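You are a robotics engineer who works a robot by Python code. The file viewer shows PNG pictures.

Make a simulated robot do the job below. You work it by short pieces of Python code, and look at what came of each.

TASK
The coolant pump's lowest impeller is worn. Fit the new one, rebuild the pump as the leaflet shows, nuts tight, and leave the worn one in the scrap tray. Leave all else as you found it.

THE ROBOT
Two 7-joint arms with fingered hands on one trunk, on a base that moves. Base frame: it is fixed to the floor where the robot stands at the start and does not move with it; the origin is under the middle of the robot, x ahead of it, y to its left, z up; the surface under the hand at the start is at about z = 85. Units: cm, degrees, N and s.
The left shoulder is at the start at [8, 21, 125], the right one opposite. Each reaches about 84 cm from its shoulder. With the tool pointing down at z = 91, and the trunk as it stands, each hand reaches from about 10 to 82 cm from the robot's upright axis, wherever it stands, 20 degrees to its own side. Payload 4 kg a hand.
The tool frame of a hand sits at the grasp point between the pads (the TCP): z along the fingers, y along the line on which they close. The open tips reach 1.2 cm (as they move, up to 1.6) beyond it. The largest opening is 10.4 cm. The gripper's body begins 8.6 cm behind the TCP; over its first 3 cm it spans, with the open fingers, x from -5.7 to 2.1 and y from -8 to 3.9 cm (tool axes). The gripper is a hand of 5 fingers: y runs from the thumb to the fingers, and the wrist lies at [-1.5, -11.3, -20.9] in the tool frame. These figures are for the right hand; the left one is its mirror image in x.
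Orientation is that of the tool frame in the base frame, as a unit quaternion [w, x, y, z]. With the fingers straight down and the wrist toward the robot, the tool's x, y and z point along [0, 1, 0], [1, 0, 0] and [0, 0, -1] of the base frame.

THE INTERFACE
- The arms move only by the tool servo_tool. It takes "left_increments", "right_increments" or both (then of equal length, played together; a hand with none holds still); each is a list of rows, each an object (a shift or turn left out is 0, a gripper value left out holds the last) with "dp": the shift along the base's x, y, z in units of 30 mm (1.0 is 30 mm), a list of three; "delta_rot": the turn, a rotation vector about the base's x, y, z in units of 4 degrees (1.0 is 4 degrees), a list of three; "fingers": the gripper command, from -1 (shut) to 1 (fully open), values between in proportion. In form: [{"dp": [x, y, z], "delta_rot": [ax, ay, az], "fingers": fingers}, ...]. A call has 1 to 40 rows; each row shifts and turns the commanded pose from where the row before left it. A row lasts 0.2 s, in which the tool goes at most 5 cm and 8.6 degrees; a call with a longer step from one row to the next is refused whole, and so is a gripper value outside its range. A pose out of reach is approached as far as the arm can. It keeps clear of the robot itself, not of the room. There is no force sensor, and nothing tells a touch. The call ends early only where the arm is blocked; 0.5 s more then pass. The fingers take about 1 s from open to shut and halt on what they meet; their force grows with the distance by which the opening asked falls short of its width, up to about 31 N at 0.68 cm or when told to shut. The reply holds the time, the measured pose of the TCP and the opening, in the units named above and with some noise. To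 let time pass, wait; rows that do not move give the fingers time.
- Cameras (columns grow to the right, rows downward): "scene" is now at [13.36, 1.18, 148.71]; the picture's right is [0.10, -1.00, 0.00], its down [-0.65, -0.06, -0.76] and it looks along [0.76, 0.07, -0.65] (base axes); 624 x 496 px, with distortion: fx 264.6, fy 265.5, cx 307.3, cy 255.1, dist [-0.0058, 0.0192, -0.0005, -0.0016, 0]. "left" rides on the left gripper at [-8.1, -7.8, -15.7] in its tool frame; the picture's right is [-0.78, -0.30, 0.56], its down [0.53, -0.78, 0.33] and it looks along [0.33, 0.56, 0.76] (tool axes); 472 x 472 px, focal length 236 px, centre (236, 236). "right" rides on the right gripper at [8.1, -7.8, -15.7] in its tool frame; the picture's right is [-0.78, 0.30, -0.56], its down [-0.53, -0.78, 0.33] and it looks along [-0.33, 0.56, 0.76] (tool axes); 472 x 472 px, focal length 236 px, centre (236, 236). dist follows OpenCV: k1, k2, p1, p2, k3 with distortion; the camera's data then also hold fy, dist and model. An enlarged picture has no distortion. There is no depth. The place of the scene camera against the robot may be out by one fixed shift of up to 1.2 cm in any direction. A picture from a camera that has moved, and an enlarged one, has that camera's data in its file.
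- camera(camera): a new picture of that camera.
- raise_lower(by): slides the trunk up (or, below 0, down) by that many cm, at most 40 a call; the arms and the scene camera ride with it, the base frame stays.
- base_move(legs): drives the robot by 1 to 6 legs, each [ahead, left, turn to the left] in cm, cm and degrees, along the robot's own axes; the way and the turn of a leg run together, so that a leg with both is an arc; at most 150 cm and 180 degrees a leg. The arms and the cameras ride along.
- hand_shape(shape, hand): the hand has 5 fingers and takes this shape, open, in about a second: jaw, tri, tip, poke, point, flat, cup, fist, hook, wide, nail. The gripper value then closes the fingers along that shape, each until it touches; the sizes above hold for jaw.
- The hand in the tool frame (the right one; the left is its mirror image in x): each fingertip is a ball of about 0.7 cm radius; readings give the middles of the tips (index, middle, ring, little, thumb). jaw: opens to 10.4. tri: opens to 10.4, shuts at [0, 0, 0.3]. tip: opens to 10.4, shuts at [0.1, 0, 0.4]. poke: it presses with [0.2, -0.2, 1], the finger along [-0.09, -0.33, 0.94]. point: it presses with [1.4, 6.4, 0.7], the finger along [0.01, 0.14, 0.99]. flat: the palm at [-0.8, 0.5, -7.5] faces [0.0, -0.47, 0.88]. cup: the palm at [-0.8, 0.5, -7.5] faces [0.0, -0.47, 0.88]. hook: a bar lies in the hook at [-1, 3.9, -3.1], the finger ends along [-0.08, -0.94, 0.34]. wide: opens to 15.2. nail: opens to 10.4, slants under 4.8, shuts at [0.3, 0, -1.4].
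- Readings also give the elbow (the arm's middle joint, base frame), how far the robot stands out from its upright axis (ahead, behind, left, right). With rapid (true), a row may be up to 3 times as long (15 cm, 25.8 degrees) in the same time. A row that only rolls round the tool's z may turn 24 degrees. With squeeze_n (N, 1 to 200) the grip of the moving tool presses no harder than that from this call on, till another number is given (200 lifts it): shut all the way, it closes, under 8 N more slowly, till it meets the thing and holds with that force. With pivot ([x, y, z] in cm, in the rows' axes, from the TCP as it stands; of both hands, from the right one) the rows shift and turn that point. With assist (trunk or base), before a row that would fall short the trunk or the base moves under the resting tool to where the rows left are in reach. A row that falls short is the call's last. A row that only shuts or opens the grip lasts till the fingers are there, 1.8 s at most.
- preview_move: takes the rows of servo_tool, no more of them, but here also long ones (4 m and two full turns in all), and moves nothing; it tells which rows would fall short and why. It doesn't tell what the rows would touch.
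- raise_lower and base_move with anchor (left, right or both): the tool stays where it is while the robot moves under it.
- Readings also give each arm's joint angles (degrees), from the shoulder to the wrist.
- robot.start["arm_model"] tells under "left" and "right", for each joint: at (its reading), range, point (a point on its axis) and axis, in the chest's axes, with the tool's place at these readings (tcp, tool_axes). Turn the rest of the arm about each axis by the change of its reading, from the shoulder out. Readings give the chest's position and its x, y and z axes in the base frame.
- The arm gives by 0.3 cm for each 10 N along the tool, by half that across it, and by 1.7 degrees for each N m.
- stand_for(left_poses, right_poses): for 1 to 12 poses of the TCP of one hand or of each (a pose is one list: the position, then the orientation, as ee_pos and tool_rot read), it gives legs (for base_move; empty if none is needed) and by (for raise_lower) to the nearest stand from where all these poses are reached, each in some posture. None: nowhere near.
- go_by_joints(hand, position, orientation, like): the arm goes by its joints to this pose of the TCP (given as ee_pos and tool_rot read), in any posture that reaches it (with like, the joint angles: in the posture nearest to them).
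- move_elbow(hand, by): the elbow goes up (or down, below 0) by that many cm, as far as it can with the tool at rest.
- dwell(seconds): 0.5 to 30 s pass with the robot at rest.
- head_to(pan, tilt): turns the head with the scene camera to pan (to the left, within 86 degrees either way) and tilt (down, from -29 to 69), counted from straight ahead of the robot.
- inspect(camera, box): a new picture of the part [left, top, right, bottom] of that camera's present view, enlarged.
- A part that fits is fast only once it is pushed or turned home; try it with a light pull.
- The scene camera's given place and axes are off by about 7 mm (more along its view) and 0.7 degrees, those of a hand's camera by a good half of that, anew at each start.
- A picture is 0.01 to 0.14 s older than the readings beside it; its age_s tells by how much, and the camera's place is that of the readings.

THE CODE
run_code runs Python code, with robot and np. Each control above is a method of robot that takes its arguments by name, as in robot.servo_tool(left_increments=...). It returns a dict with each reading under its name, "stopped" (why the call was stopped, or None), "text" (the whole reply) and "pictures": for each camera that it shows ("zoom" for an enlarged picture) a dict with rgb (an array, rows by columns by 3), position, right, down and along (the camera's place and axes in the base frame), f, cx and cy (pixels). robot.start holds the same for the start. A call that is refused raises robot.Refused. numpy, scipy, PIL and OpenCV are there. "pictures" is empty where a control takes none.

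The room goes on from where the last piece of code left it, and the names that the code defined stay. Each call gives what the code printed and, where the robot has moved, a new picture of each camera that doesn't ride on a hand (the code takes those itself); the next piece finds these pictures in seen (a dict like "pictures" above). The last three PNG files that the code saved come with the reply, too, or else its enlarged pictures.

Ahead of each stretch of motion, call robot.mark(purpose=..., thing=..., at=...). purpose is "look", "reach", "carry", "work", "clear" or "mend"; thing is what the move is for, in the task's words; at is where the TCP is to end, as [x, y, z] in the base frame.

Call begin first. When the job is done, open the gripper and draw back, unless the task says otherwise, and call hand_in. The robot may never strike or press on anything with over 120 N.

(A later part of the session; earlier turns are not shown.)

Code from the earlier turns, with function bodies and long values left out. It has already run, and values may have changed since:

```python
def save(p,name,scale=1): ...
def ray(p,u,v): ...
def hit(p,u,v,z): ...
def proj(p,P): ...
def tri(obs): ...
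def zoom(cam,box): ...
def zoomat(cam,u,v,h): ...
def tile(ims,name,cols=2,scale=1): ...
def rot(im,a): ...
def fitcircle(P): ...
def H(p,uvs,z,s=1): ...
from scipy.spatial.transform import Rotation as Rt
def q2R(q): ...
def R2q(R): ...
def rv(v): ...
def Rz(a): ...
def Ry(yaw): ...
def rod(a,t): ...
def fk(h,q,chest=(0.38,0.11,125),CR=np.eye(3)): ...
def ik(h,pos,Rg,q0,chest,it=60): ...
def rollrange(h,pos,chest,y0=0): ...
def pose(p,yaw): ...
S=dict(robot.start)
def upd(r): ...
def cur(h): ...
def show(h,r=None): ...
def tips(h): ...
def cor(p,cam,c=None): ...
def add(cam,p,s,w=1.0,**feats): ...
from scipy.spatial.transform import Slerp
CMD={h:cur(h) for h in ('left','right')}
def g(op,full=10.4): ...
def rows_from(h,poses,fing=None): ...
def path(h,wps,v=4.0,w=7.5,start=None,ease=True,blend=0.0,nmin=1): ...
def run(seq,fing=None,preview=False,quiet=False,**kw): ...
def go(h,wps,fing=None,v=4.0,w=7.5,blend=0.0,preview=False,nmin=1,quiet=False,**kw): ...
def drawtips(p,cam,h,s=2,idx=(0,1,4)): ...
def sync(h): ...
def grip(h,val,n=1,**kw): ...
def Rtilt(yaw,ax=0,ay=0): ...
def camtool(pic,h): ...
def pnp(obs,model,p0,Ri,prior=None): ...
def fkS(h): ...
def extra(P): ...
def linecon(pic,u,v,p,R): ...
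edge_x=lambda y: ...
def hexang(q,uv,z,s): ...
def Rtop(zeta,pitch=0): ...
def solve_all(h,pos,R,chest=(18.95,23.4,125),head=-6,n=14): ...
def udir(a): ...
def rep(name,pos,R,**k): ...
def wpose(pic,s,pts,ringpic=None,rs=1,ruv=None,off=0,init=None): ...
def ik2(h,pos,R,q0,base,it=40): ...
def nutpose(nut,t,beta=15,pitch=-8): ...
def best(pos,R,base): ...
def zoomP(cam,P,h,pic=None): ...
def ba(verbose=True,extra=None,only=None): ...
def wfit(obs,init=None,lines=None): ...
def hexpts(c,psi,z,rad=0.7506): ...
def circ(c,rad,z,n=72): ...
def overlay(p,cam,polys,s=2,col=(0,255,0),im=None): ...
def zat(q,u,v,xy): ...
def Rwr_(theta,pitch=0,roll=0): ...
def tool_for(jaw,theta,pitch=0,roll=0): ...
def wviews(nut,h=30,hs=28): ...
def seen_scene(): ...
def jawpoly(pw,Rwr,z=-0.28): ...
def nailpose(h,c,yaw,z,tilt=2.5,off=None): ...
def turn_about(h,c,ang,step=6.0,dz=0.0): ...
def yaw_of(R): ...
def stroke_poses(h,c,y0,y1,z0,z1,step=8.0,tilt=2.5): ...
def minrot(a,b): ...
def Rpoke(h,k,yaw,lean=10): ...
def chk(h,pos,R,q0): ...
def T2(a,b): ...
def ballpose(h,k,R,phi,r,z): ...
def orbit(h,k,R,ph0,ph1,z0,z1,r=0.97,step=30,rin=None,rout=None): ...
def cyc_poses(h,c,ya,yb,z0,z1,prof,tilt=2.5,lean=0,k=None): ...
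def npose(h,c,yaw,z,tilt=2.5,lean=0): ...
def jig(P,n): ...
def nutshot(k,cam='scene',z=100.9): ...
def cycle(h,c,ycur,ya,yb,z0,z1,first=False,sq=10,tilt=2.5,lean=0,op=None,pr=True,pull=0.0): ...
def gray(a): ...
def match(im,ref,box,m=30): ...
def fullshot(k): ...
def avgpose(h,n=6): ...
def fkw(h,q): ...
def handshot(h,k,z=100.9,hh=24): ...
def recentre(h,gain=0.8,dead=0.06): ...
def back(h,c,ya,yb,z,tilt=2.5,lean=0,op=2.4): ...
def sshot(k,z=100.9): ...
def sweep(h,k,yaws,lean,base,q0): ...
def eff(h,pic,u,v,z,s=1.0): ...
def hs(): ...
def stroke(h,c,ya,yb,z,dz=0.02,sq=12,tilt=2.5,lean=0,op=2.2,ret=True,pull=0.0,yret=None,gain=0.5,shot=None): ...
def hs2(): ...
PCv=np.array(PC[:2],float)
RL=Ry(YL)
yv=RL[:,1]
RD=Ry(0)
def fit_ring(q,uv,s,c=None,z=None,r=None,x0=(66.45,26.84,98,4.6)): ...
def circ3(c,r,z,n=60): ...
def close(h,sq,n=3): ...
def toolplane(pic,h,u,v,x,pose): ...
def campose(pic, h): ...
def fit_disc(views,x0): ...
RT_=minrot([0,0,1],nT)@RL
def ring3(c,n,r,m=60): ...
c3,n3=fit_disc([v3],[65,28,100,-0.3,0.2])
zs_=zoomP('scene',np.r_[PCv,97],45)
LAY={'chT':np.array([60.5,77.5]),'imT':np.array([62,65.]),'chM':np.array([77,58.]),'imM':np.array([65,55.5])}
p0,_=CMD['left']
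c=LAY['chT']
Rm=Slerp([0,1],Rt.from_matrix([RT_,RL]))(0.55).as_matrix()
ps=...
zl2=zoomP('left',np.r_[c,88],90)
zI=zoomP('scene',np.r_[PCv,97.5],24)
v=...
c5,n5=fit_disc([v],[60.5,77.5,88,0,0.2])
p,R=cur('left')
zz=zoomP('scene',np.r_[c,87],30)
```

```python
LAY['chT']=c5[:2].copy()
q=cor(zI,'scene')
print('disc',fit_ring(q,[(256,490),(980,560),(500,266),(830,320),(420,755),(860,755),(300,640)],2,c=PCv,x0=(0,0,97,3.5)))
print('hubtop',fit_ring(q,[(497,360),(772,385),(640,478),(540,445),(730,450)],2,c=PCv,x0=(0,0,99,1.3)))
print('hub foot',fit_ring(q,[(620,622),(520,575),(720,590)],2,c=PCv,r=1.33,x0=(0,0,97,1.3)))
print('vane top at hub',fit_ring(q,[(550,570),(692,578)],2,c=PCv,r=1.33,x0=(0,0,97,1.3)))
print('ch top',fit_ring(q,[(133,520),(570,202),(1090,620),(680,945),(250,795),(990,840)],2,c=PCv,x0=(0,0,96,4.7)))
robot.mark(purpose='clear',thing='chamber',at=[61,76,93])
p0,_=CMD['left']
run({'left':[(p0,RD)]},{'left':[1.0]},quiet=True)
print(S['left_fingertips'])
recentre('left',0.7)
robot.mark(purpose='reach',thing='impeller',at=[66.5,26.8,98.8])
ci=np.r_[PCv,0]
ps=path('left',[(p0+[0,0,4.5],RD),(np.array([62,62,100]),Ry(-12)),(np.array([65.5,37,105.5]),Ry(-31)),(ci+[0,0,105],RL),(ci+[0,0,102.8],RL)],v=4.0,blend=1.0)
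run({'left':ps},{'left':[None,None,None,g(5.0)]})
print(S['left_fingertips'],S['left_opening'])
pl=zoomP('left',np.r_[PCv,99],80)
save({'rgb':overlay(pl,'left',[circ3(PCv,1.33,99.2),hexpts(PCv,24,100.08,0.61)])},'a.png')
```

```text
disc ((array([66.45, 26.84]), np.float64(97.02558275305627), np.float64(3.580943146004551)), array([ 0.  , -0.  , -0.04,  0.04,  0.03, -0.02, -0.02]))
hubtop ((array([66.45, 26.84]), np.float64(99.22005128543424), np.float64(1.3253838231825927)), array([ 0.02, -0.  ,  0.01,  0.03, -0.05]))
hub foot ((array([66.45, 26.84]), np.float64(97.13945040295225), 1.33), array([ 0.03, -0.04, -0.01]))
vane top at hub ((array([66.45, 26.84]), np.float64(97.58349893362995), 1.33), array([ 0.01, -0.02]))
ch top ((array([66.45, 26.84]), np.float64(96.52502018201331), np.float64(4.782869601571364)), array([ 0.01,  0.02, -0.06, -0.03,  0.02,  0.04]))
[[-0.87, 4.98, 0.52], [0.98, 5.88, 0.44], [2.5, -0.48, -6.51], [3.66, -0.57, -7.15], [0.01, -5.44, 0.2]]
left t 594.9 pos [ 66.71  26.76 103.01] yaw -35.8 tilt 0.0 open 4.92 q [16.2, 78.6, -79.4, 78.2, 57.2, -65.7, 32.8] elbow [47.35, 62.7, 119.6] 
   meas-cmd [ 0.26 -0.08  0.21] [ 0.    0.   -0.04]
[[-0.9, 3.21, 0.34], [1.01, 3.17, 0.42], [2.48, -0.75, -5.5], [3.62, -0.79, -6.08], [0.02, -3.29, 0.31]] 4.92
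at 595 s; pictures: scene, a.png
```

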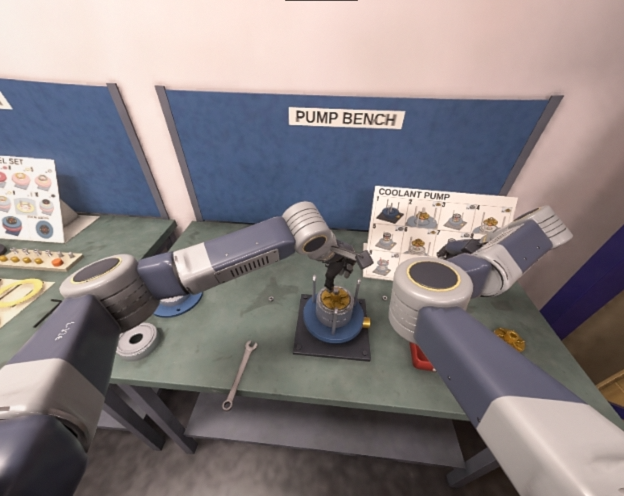

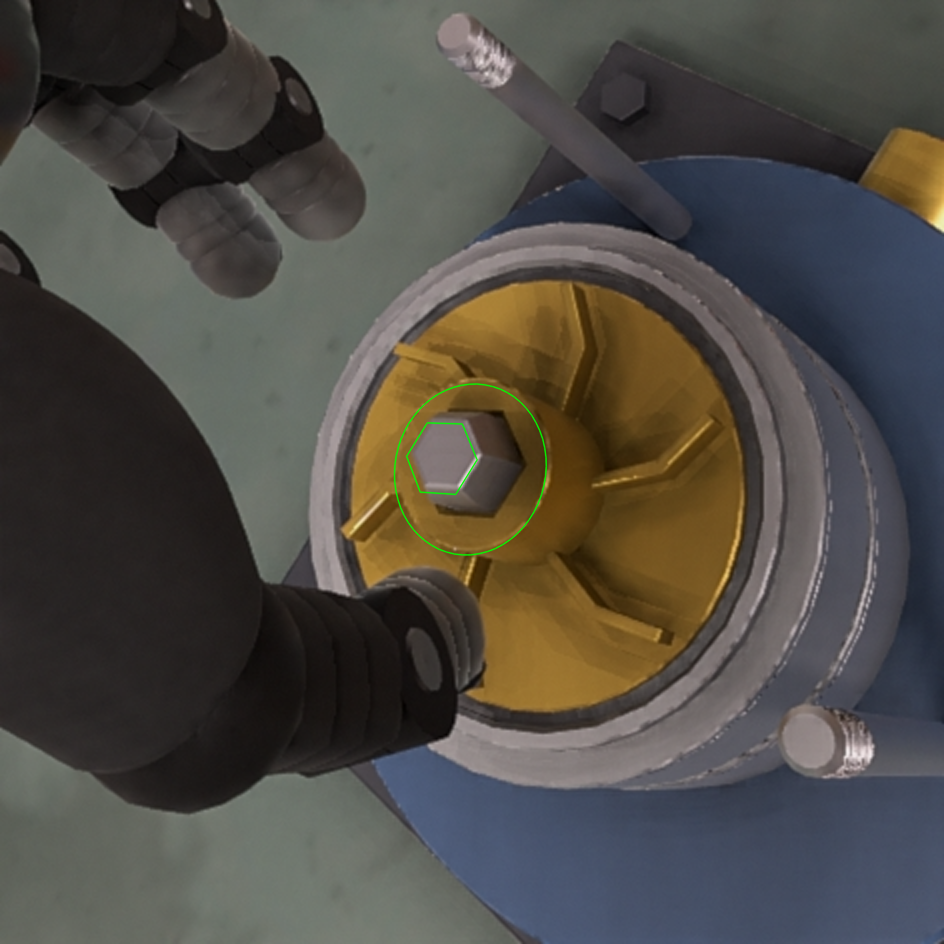

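```python
recentre('left',1.0)
ci=np.r_[PCv,0]+0.1*yv
run({'left':[(ci+[0,0,z],RL) for z in (102,100.6,99.5,99.0,98.8)]})
r=close('left',15,5); print(S['left_opening'],S['left_fingertips'],cur('left')[0]-CMD['left'][0])
zl0=zoomP('left',np.r_[PCv,98.5],80)
robot.mark(purpose='carry',thing='impeller',at=[62,65,87.5])
run({'left':[(ci+[0,0,z],RL) for z in (99.05,99.6,100.4,101.3,102.2,103.0)]})
print(S['left_fingertips'],S['left_opening'])
zl1=zoomP('left',np.r_[PCv,102.7],80); tile([zl0,zl1],'a.png',2,1.6)
save(zoomP('scene',np.r_[PCv,99],36),'b.png',1.5)
```

```text
left t 596.5 pos [66.46 26.76 98.75] yaw -35.8 tilt 0.2 open 5.04 q [16.8, 73.7, -82.9, 77.6, 52.7, -61.1, 33.9] elbow [47.1, 62.99, 117.62] 
   meas-cmd [-0.07 -0.02 -0.05] [-0.05 -0.15 -0.04]
2.24 [[-0.86, 1.49, 0.37], [1.01, 1.38, 0.36], [2.39, -0.73, -6.09], [3.61, -0.87, -6.71], [-0.03, -2.0, 0.2]] [-0.02  0.   -0.15]
left t 601.3 pos [ 66.44  26.72 102.79] yaw -35.8 tilt 0.0 open 1.69 q [16.7, 78.8, -80.1, 79.0, 57.2, -65.5, 33.5] elbow [47.72, 63.03, 119.45] 
   meas-cmd [-0.09 -0.06 -0.21] [ 0.    0.   -0.04]
[[-0.86, 1.42, 0.42], [0.92, 1.32, 0.41], [2.51, -0.48, -6.57], [3.67, -0.56, -7.0], [0.01, -2.04, 0.32]] 1.69
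at 601 s; pictures: scene, a.png, b.png
```

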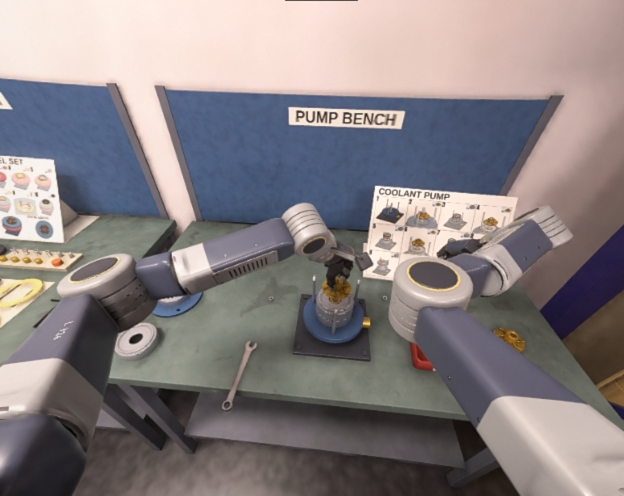

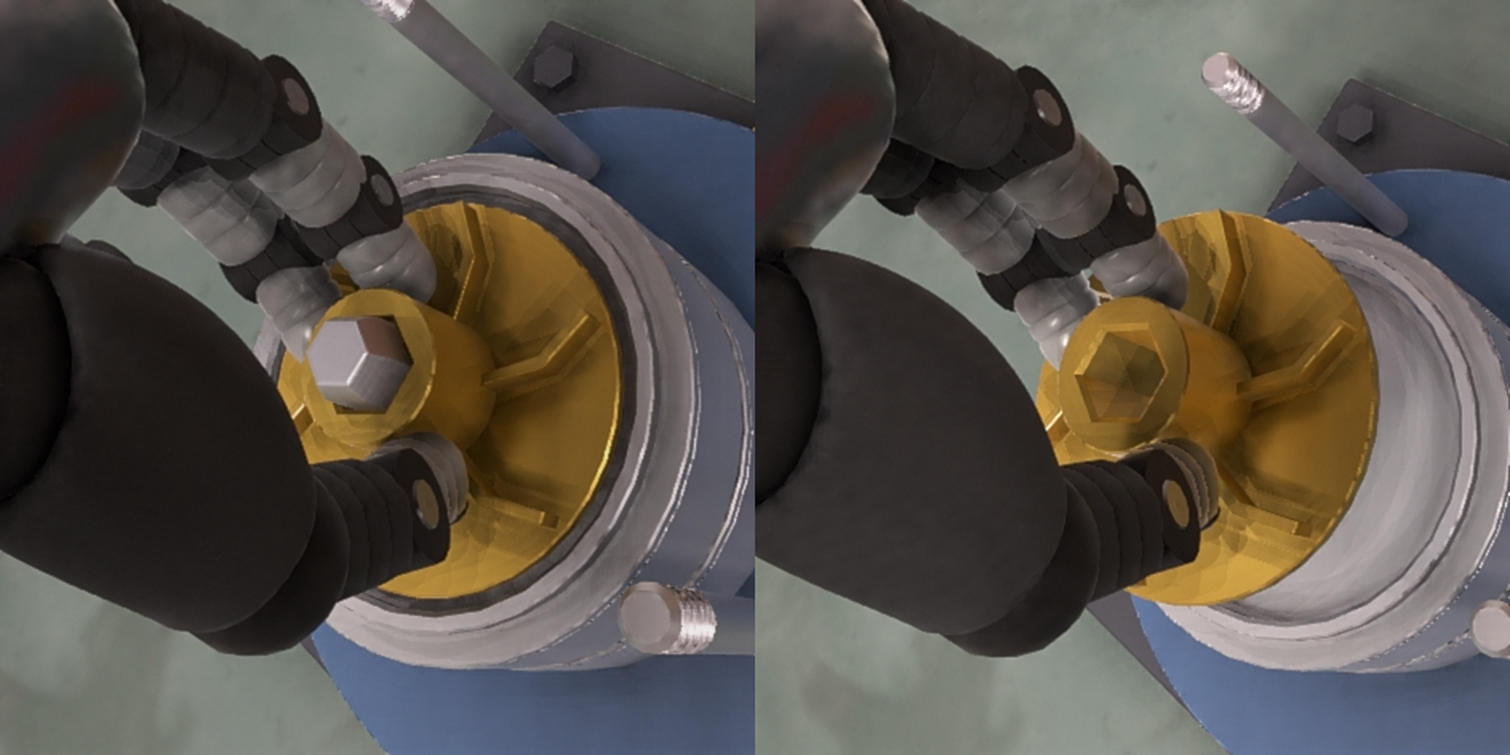

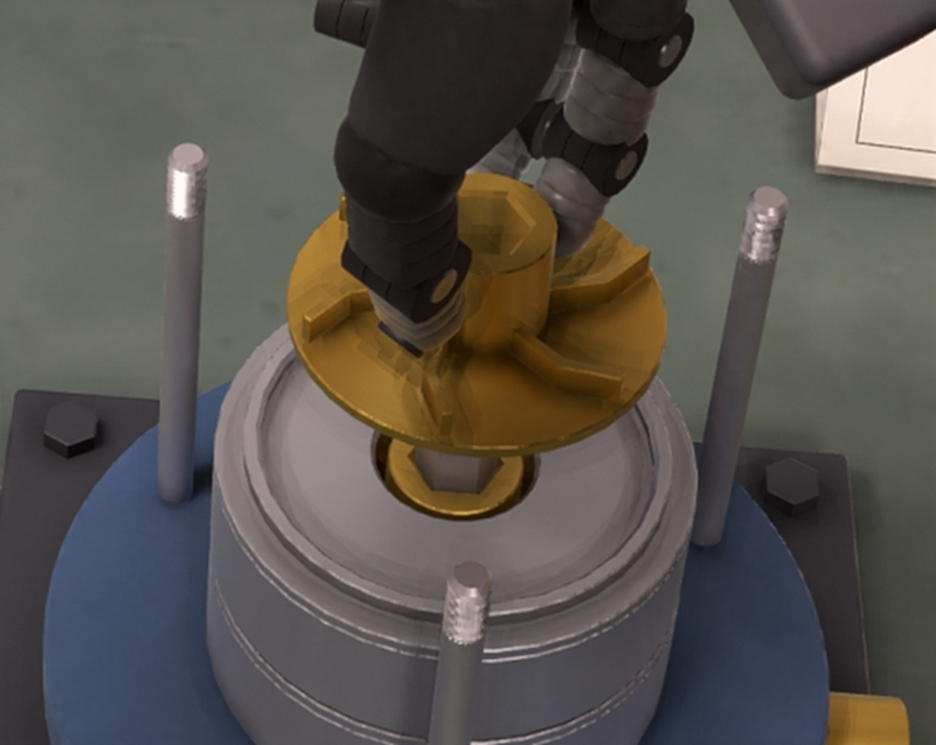

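```python
p0,_=CMD['left']; c=LAY['imT']=np.array([63,64.5]); RD2=Ry(-10)
ps=path('left',[(p0+[0,0,2.6],RL),(np.array([65,40,104.5]),Ry(-30)),(np.array([63.5,58,96]),Ry(-15)),(np.r_[c,92],RD2),(np.r_[c,88.8],RD2)],v=3.8,w=5,blend=1.2)+[(np.r_[c,88.1],RD2),(np.r_[c,87.65],RD2)]
run({'left':ps})
print(S['left_opening'],S['left_fingertips'])
zl2=zoomP('left',np.r_[c,87.3],80); zz=zoomP('scene',np.r_[c,86.5],22); save(zl2,'a.png',1.5); save(zz,'b.png',1.6)
zI=zoomP('scene',np.r_[PCv,96],26)
```

```text
left t 605.6 pos [62.71 64.55 87.48] yaw -10.0 tilt 0.3 open 1.67 q [79.7, 57.9, -97.2, 91.5, 48.8, -48.7, 14.8] elbow [24.32, 80.13, 110.22] 
   meas-cmd [-0.29  0.05 -0.17] [-0.06  0.25  0.02]
1.67 [[-0.86, 1.42, 0.42], [0.77, 1.28, 0.45], [2.51, -0.48, -6.57], [3.67, -0.56, -7.0], [0.17, -2.07, 0.28]]
at 606 s; pictures: scene, a.png, b.png
```

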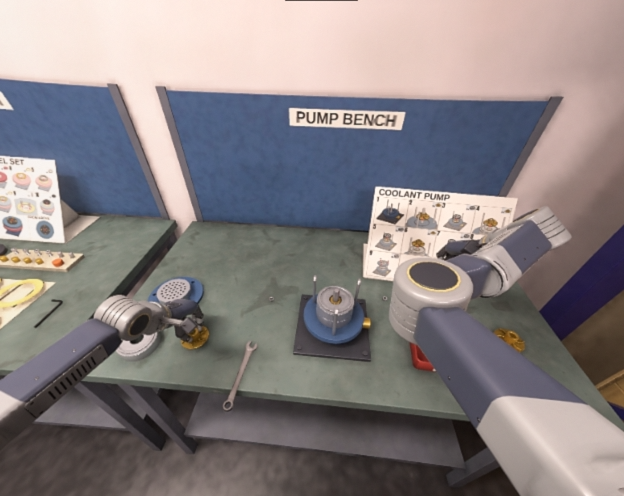

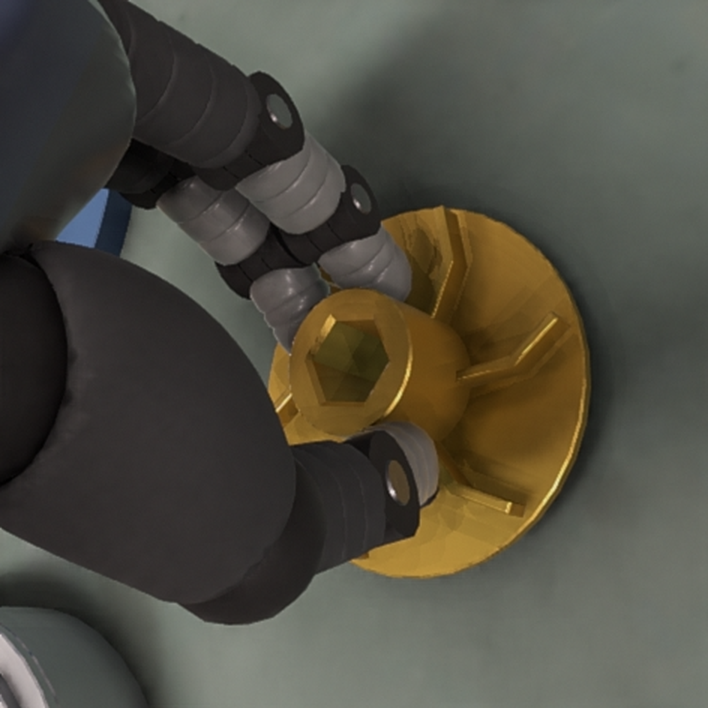

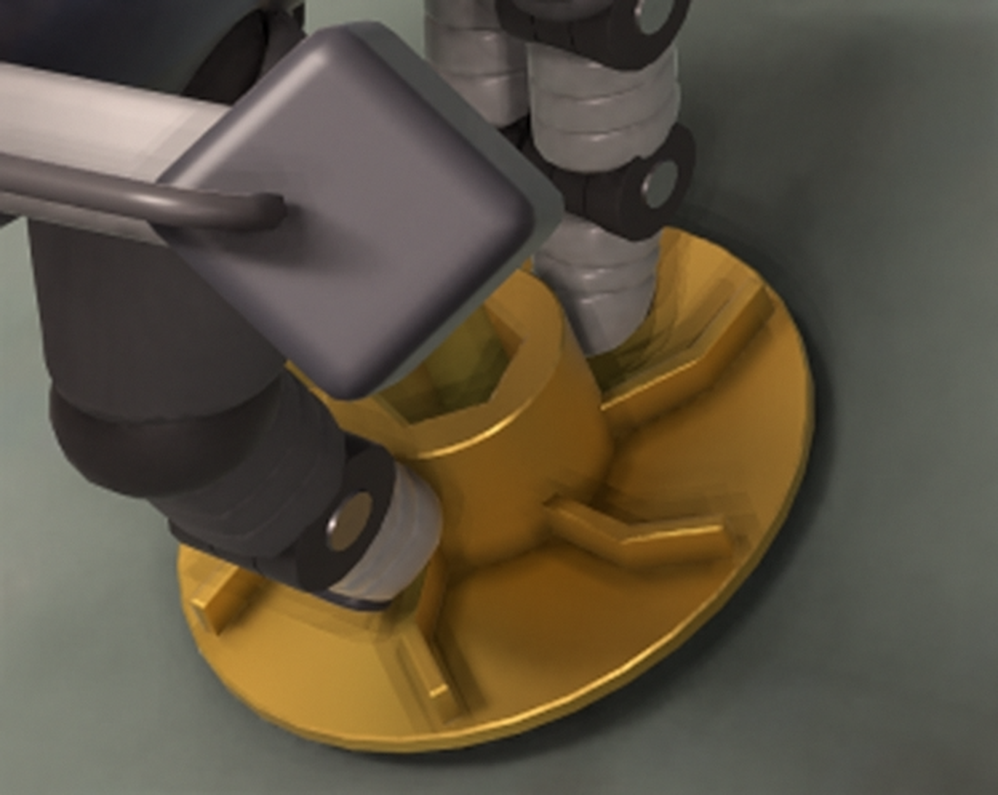

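```python
def opn(h,op,n=3):
    return upd(robot.servo_tool(**{h+'_increments':[{'fingers':g(op)}]+[{}]*n}))
p0,_=CMD['left']; p0=p0+[0,0,-0.15]
run({'left':[(p0,RD2)]})
robot.mark(purpose='clear',thing='impeller',at=[63,64,92])
opn('left',4.5,3); print(S['left_fingertips'])
zl2=zoomP('left',np.r_[c,87.3],80); save(zl2,'b.png',1.5); POSE_imT=cur('left'); PIC_imT=zl2
recentre('left',0.7)
robot.mark(purpose='reach',thing='chamber',at=[66.5,26.8,95.9])
cc=np.r_[PCv,0]+0.05*yv
ps=path('left',[(p0+[0,0,4.0],RD2),(np.array([63.5,54,100]),Ry(-18)),(np.array([65.5,36,105.5]),Ry(-32)),(cc+[0,0,104.8],RL),(cc+[0,0,101.5],RL)],v=4.0,blend=1.0)
run({'left':ps},{'left':[None,None,1.0]})
print(S['left_fingertips'],S['left_opening'])
pl=zoomP('left',np.r_[PCv,96.5],90)
save({'rgb':overlay(pl,'left',[circ3(PCv,4.7,96.3),circ3(PCv,1.69,96.3),hexpts(PCv,24,100.08,0.61)])},'a.png')
```

```text
left t 606.1 pos [62.82 64.43 87.23] yaw -10.1 tilt 0.3 open 1.67 q [79.4, 57.8, -97.1, 91.1, 48.7, -48.6, 14.7] elbow [24.48, 80.23, 110.34] 
   meas-cmd [-0.18 -0.07 -0.27] [-0.06  0.25 -0.14]
[[-0.91, 2.82, 0.41], [0.96, 2.91, 0.45], [2.46, -0.64, -5.54], [3.61, -0.77, -6.19], [-0.03, -3.1, 0.32]]
left t 611.8 pos [ 66.51  26.83 101.51] yaw -35.6 tilt 0.3 open 9.59 q [16.4, 76.5, -80.5, 78.4, 55.0, -64.6, 33.5] elbow [47.45, 62.31, 118.88] 
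   meas-cmd [0.02 0.02 0.01] [0.26 0.   0.16]
[[-0.94, 5.88, 0.31], [0.89, 5.92, 0.4], [2.47, -0.73, -5.44], [3.61, -0.77, -6.19], [0.09, -5.86, 0.13]] 9.59
at 612 s; pictures: scene, b.png, a.png
```

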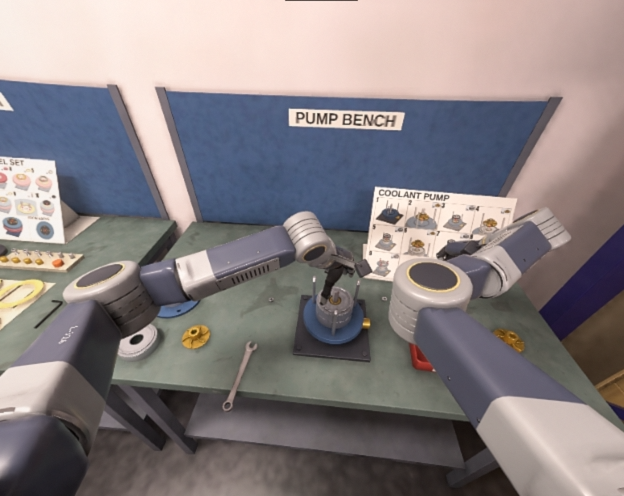

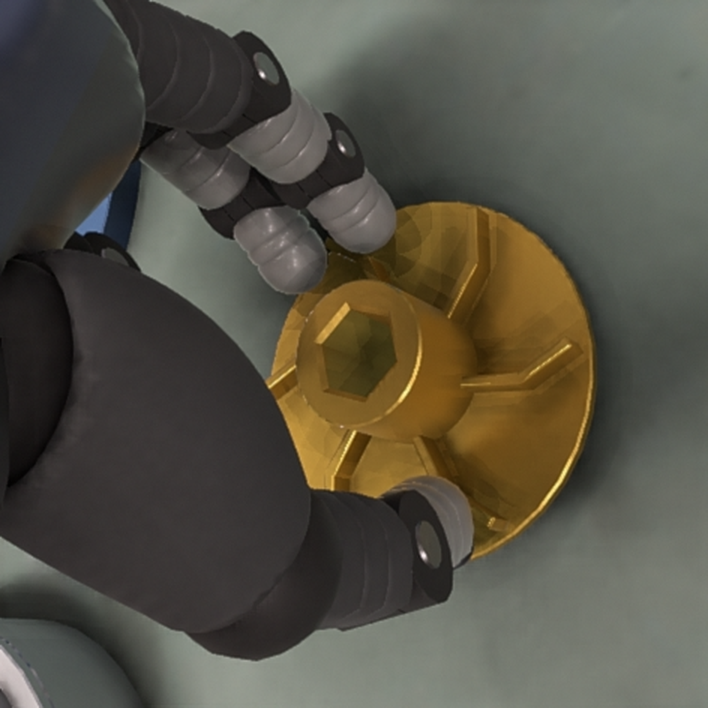

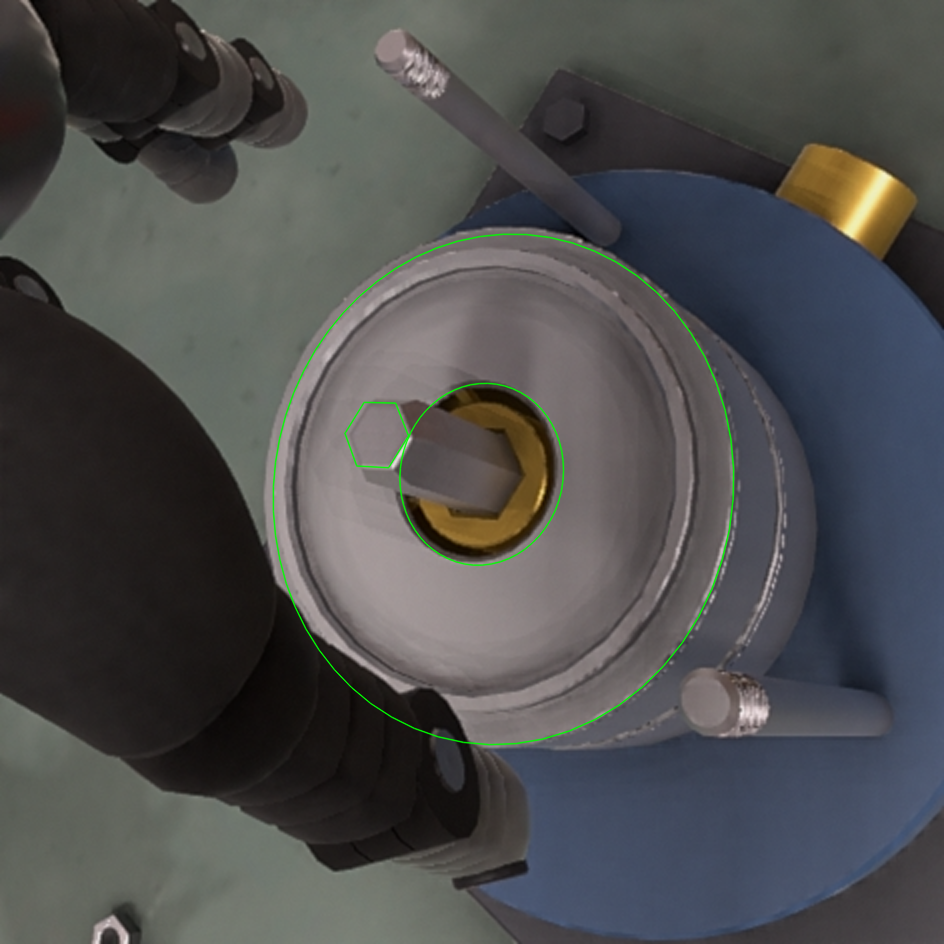

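```python
cc=np.r_[PCv,0]
run({'left':[(cc+[0,0,z],RL) for z in (100.4,98.6,97.1,96.3,95.95)]})
r=close('left',25,6); print(S['left_opening'],S['left_fingertips'],cur('left')[0]-CMD['left'][0])
zl0=zoomP('left',np.r_[PCv,96.45],90)
robot.mark(purpose='carry',thing='chamber',at=[77,58,87.6])
run({'left':[(cc+[0,0,z],RL) for z in (96.1,96.4,96.8,97.15)]})
print(S['left_opening'],S['left_fingertips'])
zl1=zoomP('left',np.r_[PCv,97.65],90); tile([zl0,zl1],'a.png',2,1.7)
save(zoomP('scene',np.r_[PCv,96],36),'b.png',1.5)
```

```text
left t 615.4 pos [66.62 26.83 95.96] yaw -35.6 tilt 0.3 open 9.59 q [16.5, 71.0, -84.5, 76.0, 50.3, -58.7, 34.1] elbow [46.57, 62.33, 116.28] 
   meas-cmd [ 0.17 -0.01  0.01] [0.26 0.   0.16]
9.32 [[-0.88, 5.41, 0.54], [0.84, 5.25, 0.36], [2.39, -0.66, -6.28], [3.61, -0.71, -6.97], [-0.01, -5.31, 0.35]] [ 0.09 -0.01  0.21]
left t 618.5 pos [66.58 26.87 97.14] yaw -35.7 tilt 0.3 open 9.34 q [16.8, 71.9, -83.6, 77.0, 51.0, -60.1, 33.9] elbow [46.55, 62.61, 116.45] 
   meas-cmd [ 0.13  0.03 -0.01] [0.26 0.   0.06]
9.34 [[-0.91, 5.47, 0.5], [0.84, 5.25, 0.36], [2.46, -0.51, -6.5], [3.68, -0.52, -7.04], [0.13, -5.27, 0.3]]
at 618 s; pictures: scene, a.png, b.png
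```

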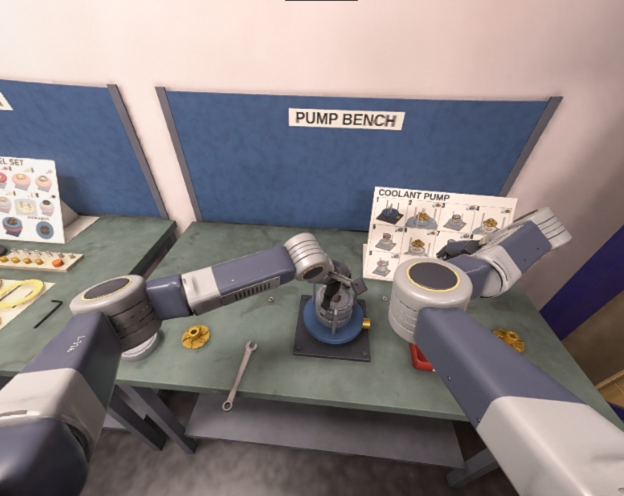

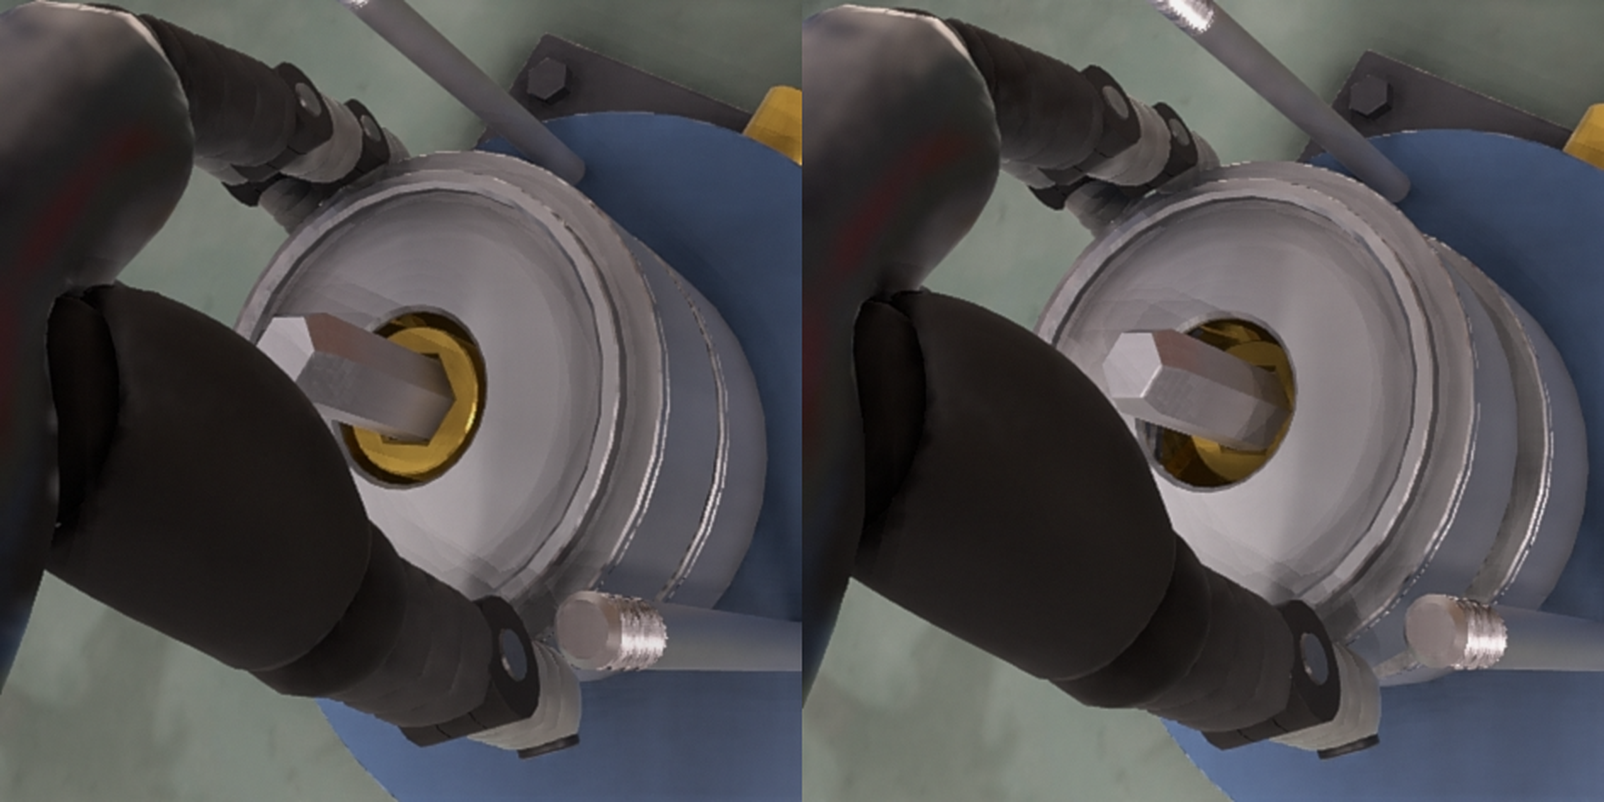

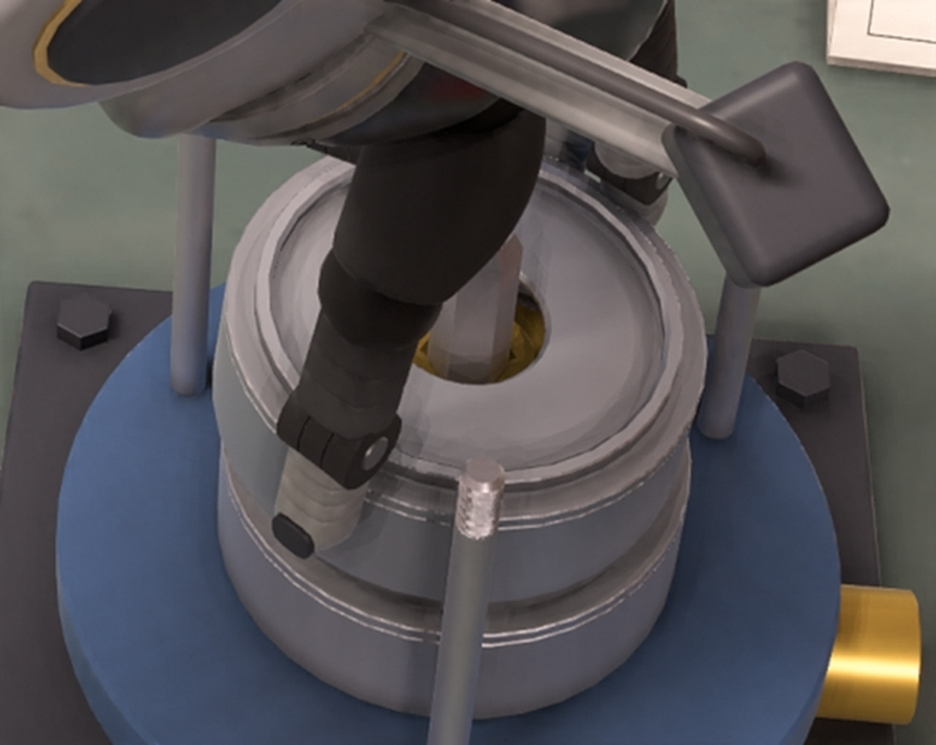

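```python
c=LAY['chM']=np.array([77,58.]); 
ps=[(cc+[0,0,z],RL) for z in (97.8,99.0,100.6,102.4)]
ps+=path('left',[(cc+[0,0,105.6],RL),(np.array([70,39,105]),Ry(-29)),(np.array([75.5,54,96]),Ry(-14)),(np.r_[c,92],RD2),(np.r_[c,88.8],RD2)],v=3.3,w=5,blend=1.0,start=ps[-1])+[(np.r_[c,88.1],RD2),(np.r_[c,87.7],RD2)]
run({'left':ps})
print(S['left_opening'],S['left_fingertips'])
zl2=zoomP('left',np.r_[c,88],90); save(zl2,'a.png',1.3)
zI=zoomP('scene',np.r_[PCv,95],26); save(zI,'b.png',2)
```

```text
left t 622.9 pos [77.09 58.39 87.8 ] yaw -10.0 tilt 0.0 open 9.37 q [45.3, 63.3, -83.6, 59.6, 54.8, -45.4, 14.6] elbow [38.34, 73.95, 112.29] 
   meas-cmd [0.09 0.39 0.1 ] [0.   0.   0.02]
9.37 [[-0.88, 5.41, 0.53], [0.75, 5.22, 0.41], [2.46, -0.4, -6.58], [3.68, -0.52, -7.04], [0.13, -5.27, 0.3]]
at 623 s; pictures: scene, a.png, b.png
```

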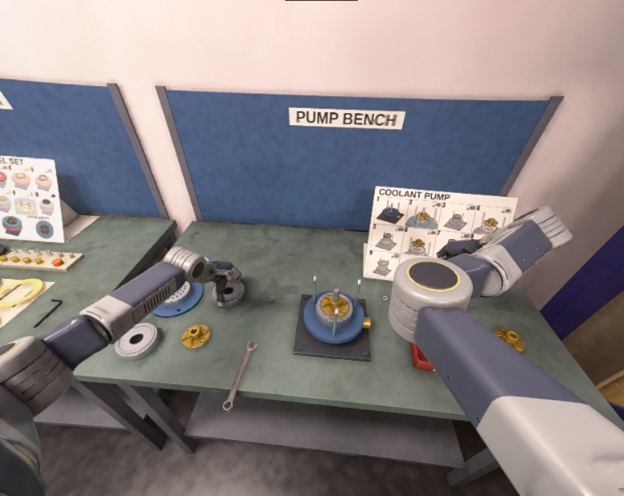

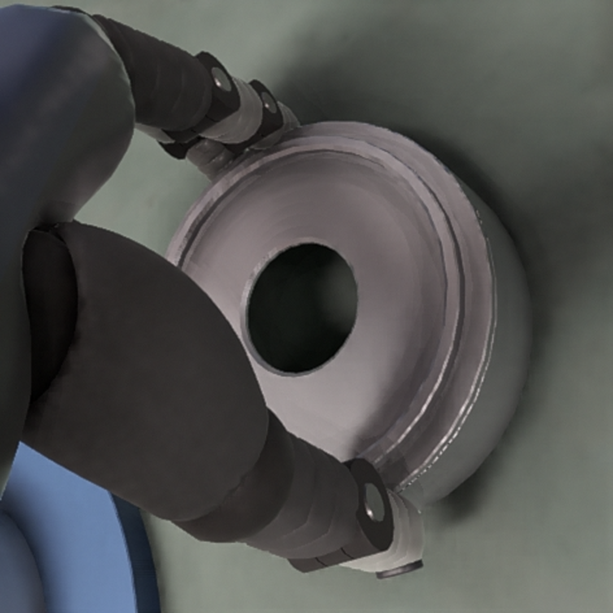

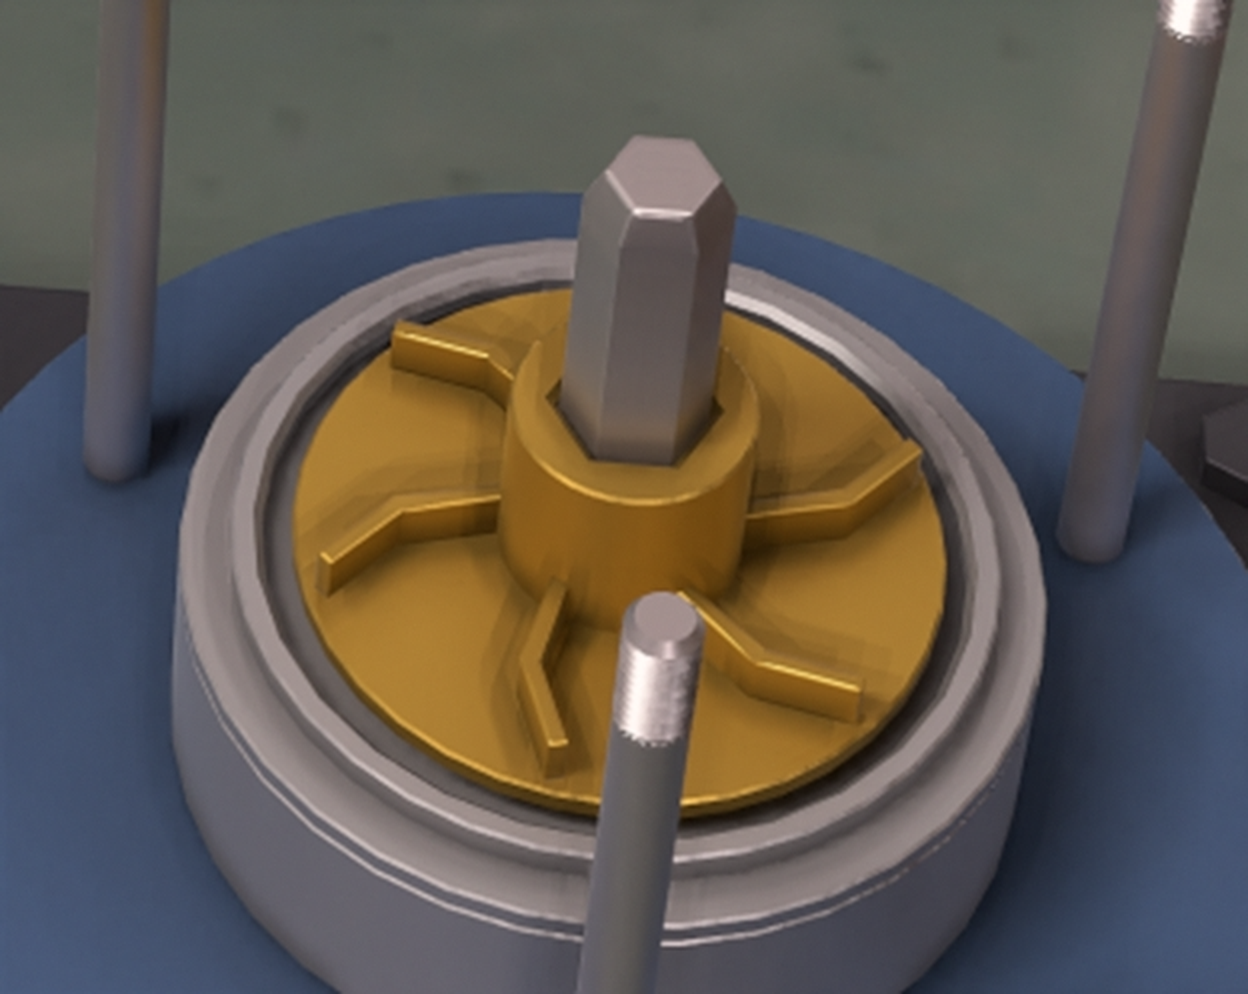

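```python
q=cor(zI,'scene')
print('hubtop',fit_ring(q,[(510,400),(760,420),(632,502),(550,475),(715,480)],2,c=PCv,x0=(0,0,96,1.3)))
print('ch top',fit_ring(q,[(180,560),(560,240),(1046,600),(680,925),(280,790),(950,830)],2,c=PCv,r=4.72,x0=(0,0,93,4.7)))
print('disc',fit_ring(q,[(293,520),(947,570),(500,295),(830,358),(420,740),(850,748)],2,c=PCv,x0=(0,0,94,3.5)))
p0,_=CMD['left']; p0=p0+[0,0,-0.2]
run({'left':[(p0,RD2)]})
robot.mark(purpose='clear',thing='chamber',at=[77,58,92])
opn('left',10.4,4); print(S['left_fingertips'])
PIC_chM=zoomP('left',np.r_[c,88],90); POSE_chM=cur('left')
recentre('left',0.7)
robot.mark(purpose='reach',thing='impeller',at=[66.5,26.8,96.0])
ci=np.r_[PCv,0]+0.15*yv
ps=path('left',[(p0+[0,0,4.5],RD2),(np.array([74,50,100]),Ry(-18)),(np.array([68,34,105.5]),Ry(-32)),(ci+[0,0,104.8],RL),(ci+[0,0,102.3],RL)],v=4.0,blend=1.0)
run({'left':ps},{'left':[None,None,None,g(5.0)]})
pl=zoomP('left',np.r_[PCv,97],80)
save({'rgb':overlay(pl,'left',[circ3(PCv,1.33,96.4),hexpts(PCv,24,100.08,0.61)])},'a.png')
```

```text
hubtop ((array([66.45, 26.84]), np.float64(96.4240244852745), np.float64(1.3392061978709742)), array([ 0.01,  0.  , -0.  ,  0.05, -0.06]))
ch top ((array([66.45, 26.84]), np.float64(93.64971281150201), 4.72), array([ 0.09,  0.11,  0.02, -0.01,  0.15,  0.06]))
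disc ((array([66.45, 26.84]), np.float64(94.2366459496201), np.float64(3.616988405728904)), array([-0.03, -0.03,  0.01,  0.02,  0.03,  0.01]))
left t 623.3 pos [77.01 58.23 87.62] yaw -10.0 tilt 0.1 open 9.37 q [45.4, 63.2, -83.6, 59.6, 54.7, -45.3, 14.7] elbow [38.19, 73.84, 111.93] 
   meas-cmd [0.01 0.23 0.12] [ 0.07 -0.09  0.02]
[[-0.91, 5.73, 0.36], [0.84, 5.79, 0.41], [2.46, -0.4, -6.58], [3.68, -0.52, -7.04], [0.16, -5.43, 0.32]]
left t 632.9 pos [ 66.49  26.57 102.18] yaw -35.7 tilt 0.2 open 4.97 q [16.5, 77.9, -80.7, 78.7, 56.6, -64.8, 33.9] elbow [47.43, 62.8, 119.42] 
   meas-cmd [-0.08 -0.18 -0.12] [-0.1   0.2   0.06]
at 633 s; pictures: scene, a.png
```

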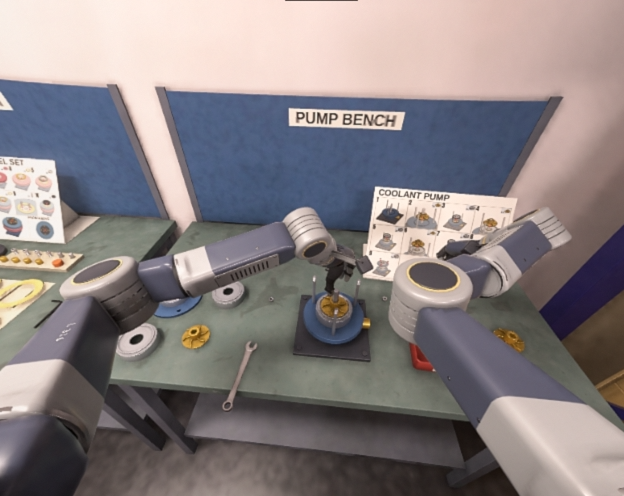

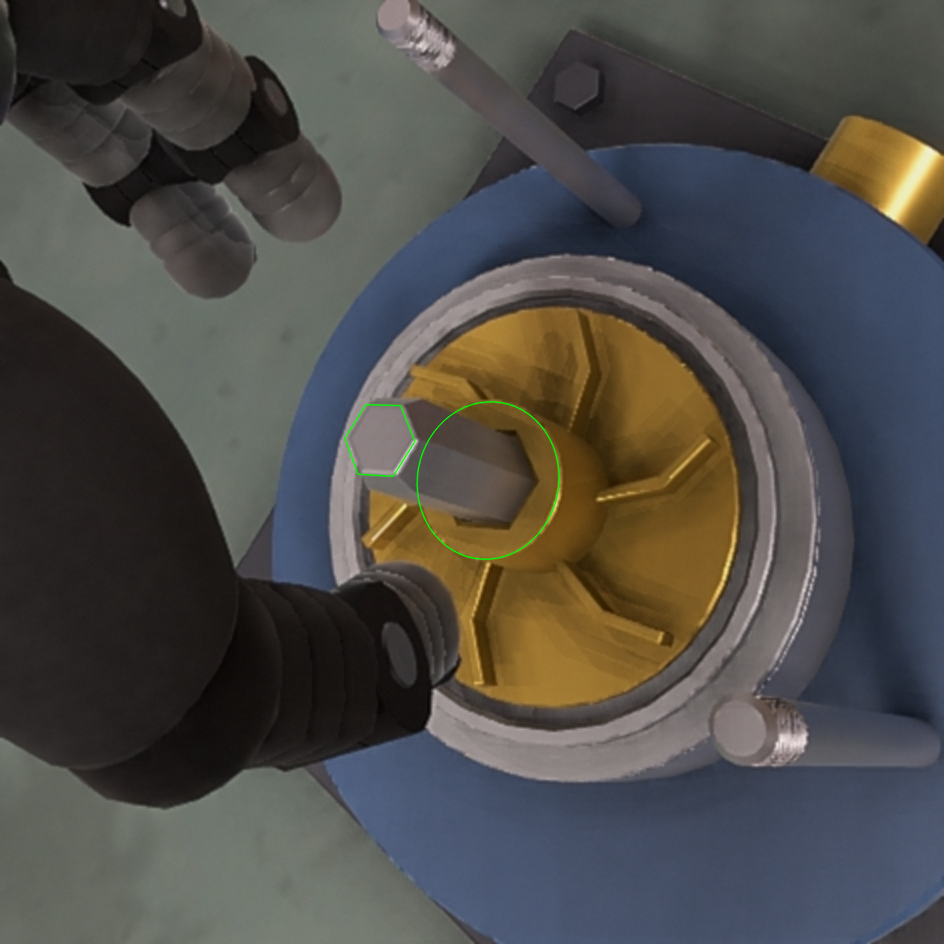

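```python
ZST=[90.85,93.65,96.45,99.25]
recentre('left',1.0)
run({'left':[(ci+[0,0,z],RL) for z in (101.2,99.3,97.5,96.5,96.05)]})
r=close('left',15,6); print(S['left_opening'],S['left_fingertips'],cur('left')[0]-CMD['left'][0])
zl0=zoomP('left',np.r_[PCv,95.7],80)
robot.mark(purpose='carry',thing='impeller',at=[66,54.5,87.3])
run({'left':[(ci+[0,0,z],RL) for z in (96.3,96.9,97.8,98.9,100.1,101.3,102.4,103.2)]})
print(S['left_fingertips'],S['left_opening'])
zl1=zoomP('left',np.r_[PCv,102.9],80); tile([zl0,zl1],'a.png',2,1.5)
save(zoomP('scene',np.r_[PCv,98],40),'b.png',1.3)
```

```text
left t 634.3 pos [66.53 26.91 96.18] yaw -35.7 tilt 0.3 open 4.97 q [17.0, 70.8, -83.9, 76.5, 50.6, -58.9, 33.6] elbow [46.46, 62.64, 115.85] 
   meas-cmd [-0.04  0.16  0.13] [-0.21  0.15  0.06]
2.02 [[-0.8, 1.67, 0.37], [0.9, 1.55, 0.3], [2.5, -0.66, -6.34], [3.6, -0.8, -6.83], [0.01, -1.91, 0.32]] [-0.05  0.13  0.12]
left t 638.9 pos [ 66.59  26.9  103.27] yaw -35.7 tilt 0.3 open 1.95 q [16.8, 79.0, -79.7, 78.8, 57.7, -65.8, 33.2] elbow [47.43, 62.87, 120.09] 
   meas-cmd [0.02 0.15 0.07] [-0.21  0.15  0.06]
[[-0.93, 1.75, 0.42], [0.92, 1.39, 0.3], [2.53, -0.4, -6.64], [3.68, -0.55, -7.03], [0.0, -1.85, 0.31]] 1.95
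at 639 s; pictures: scene, a.png, b.png
```

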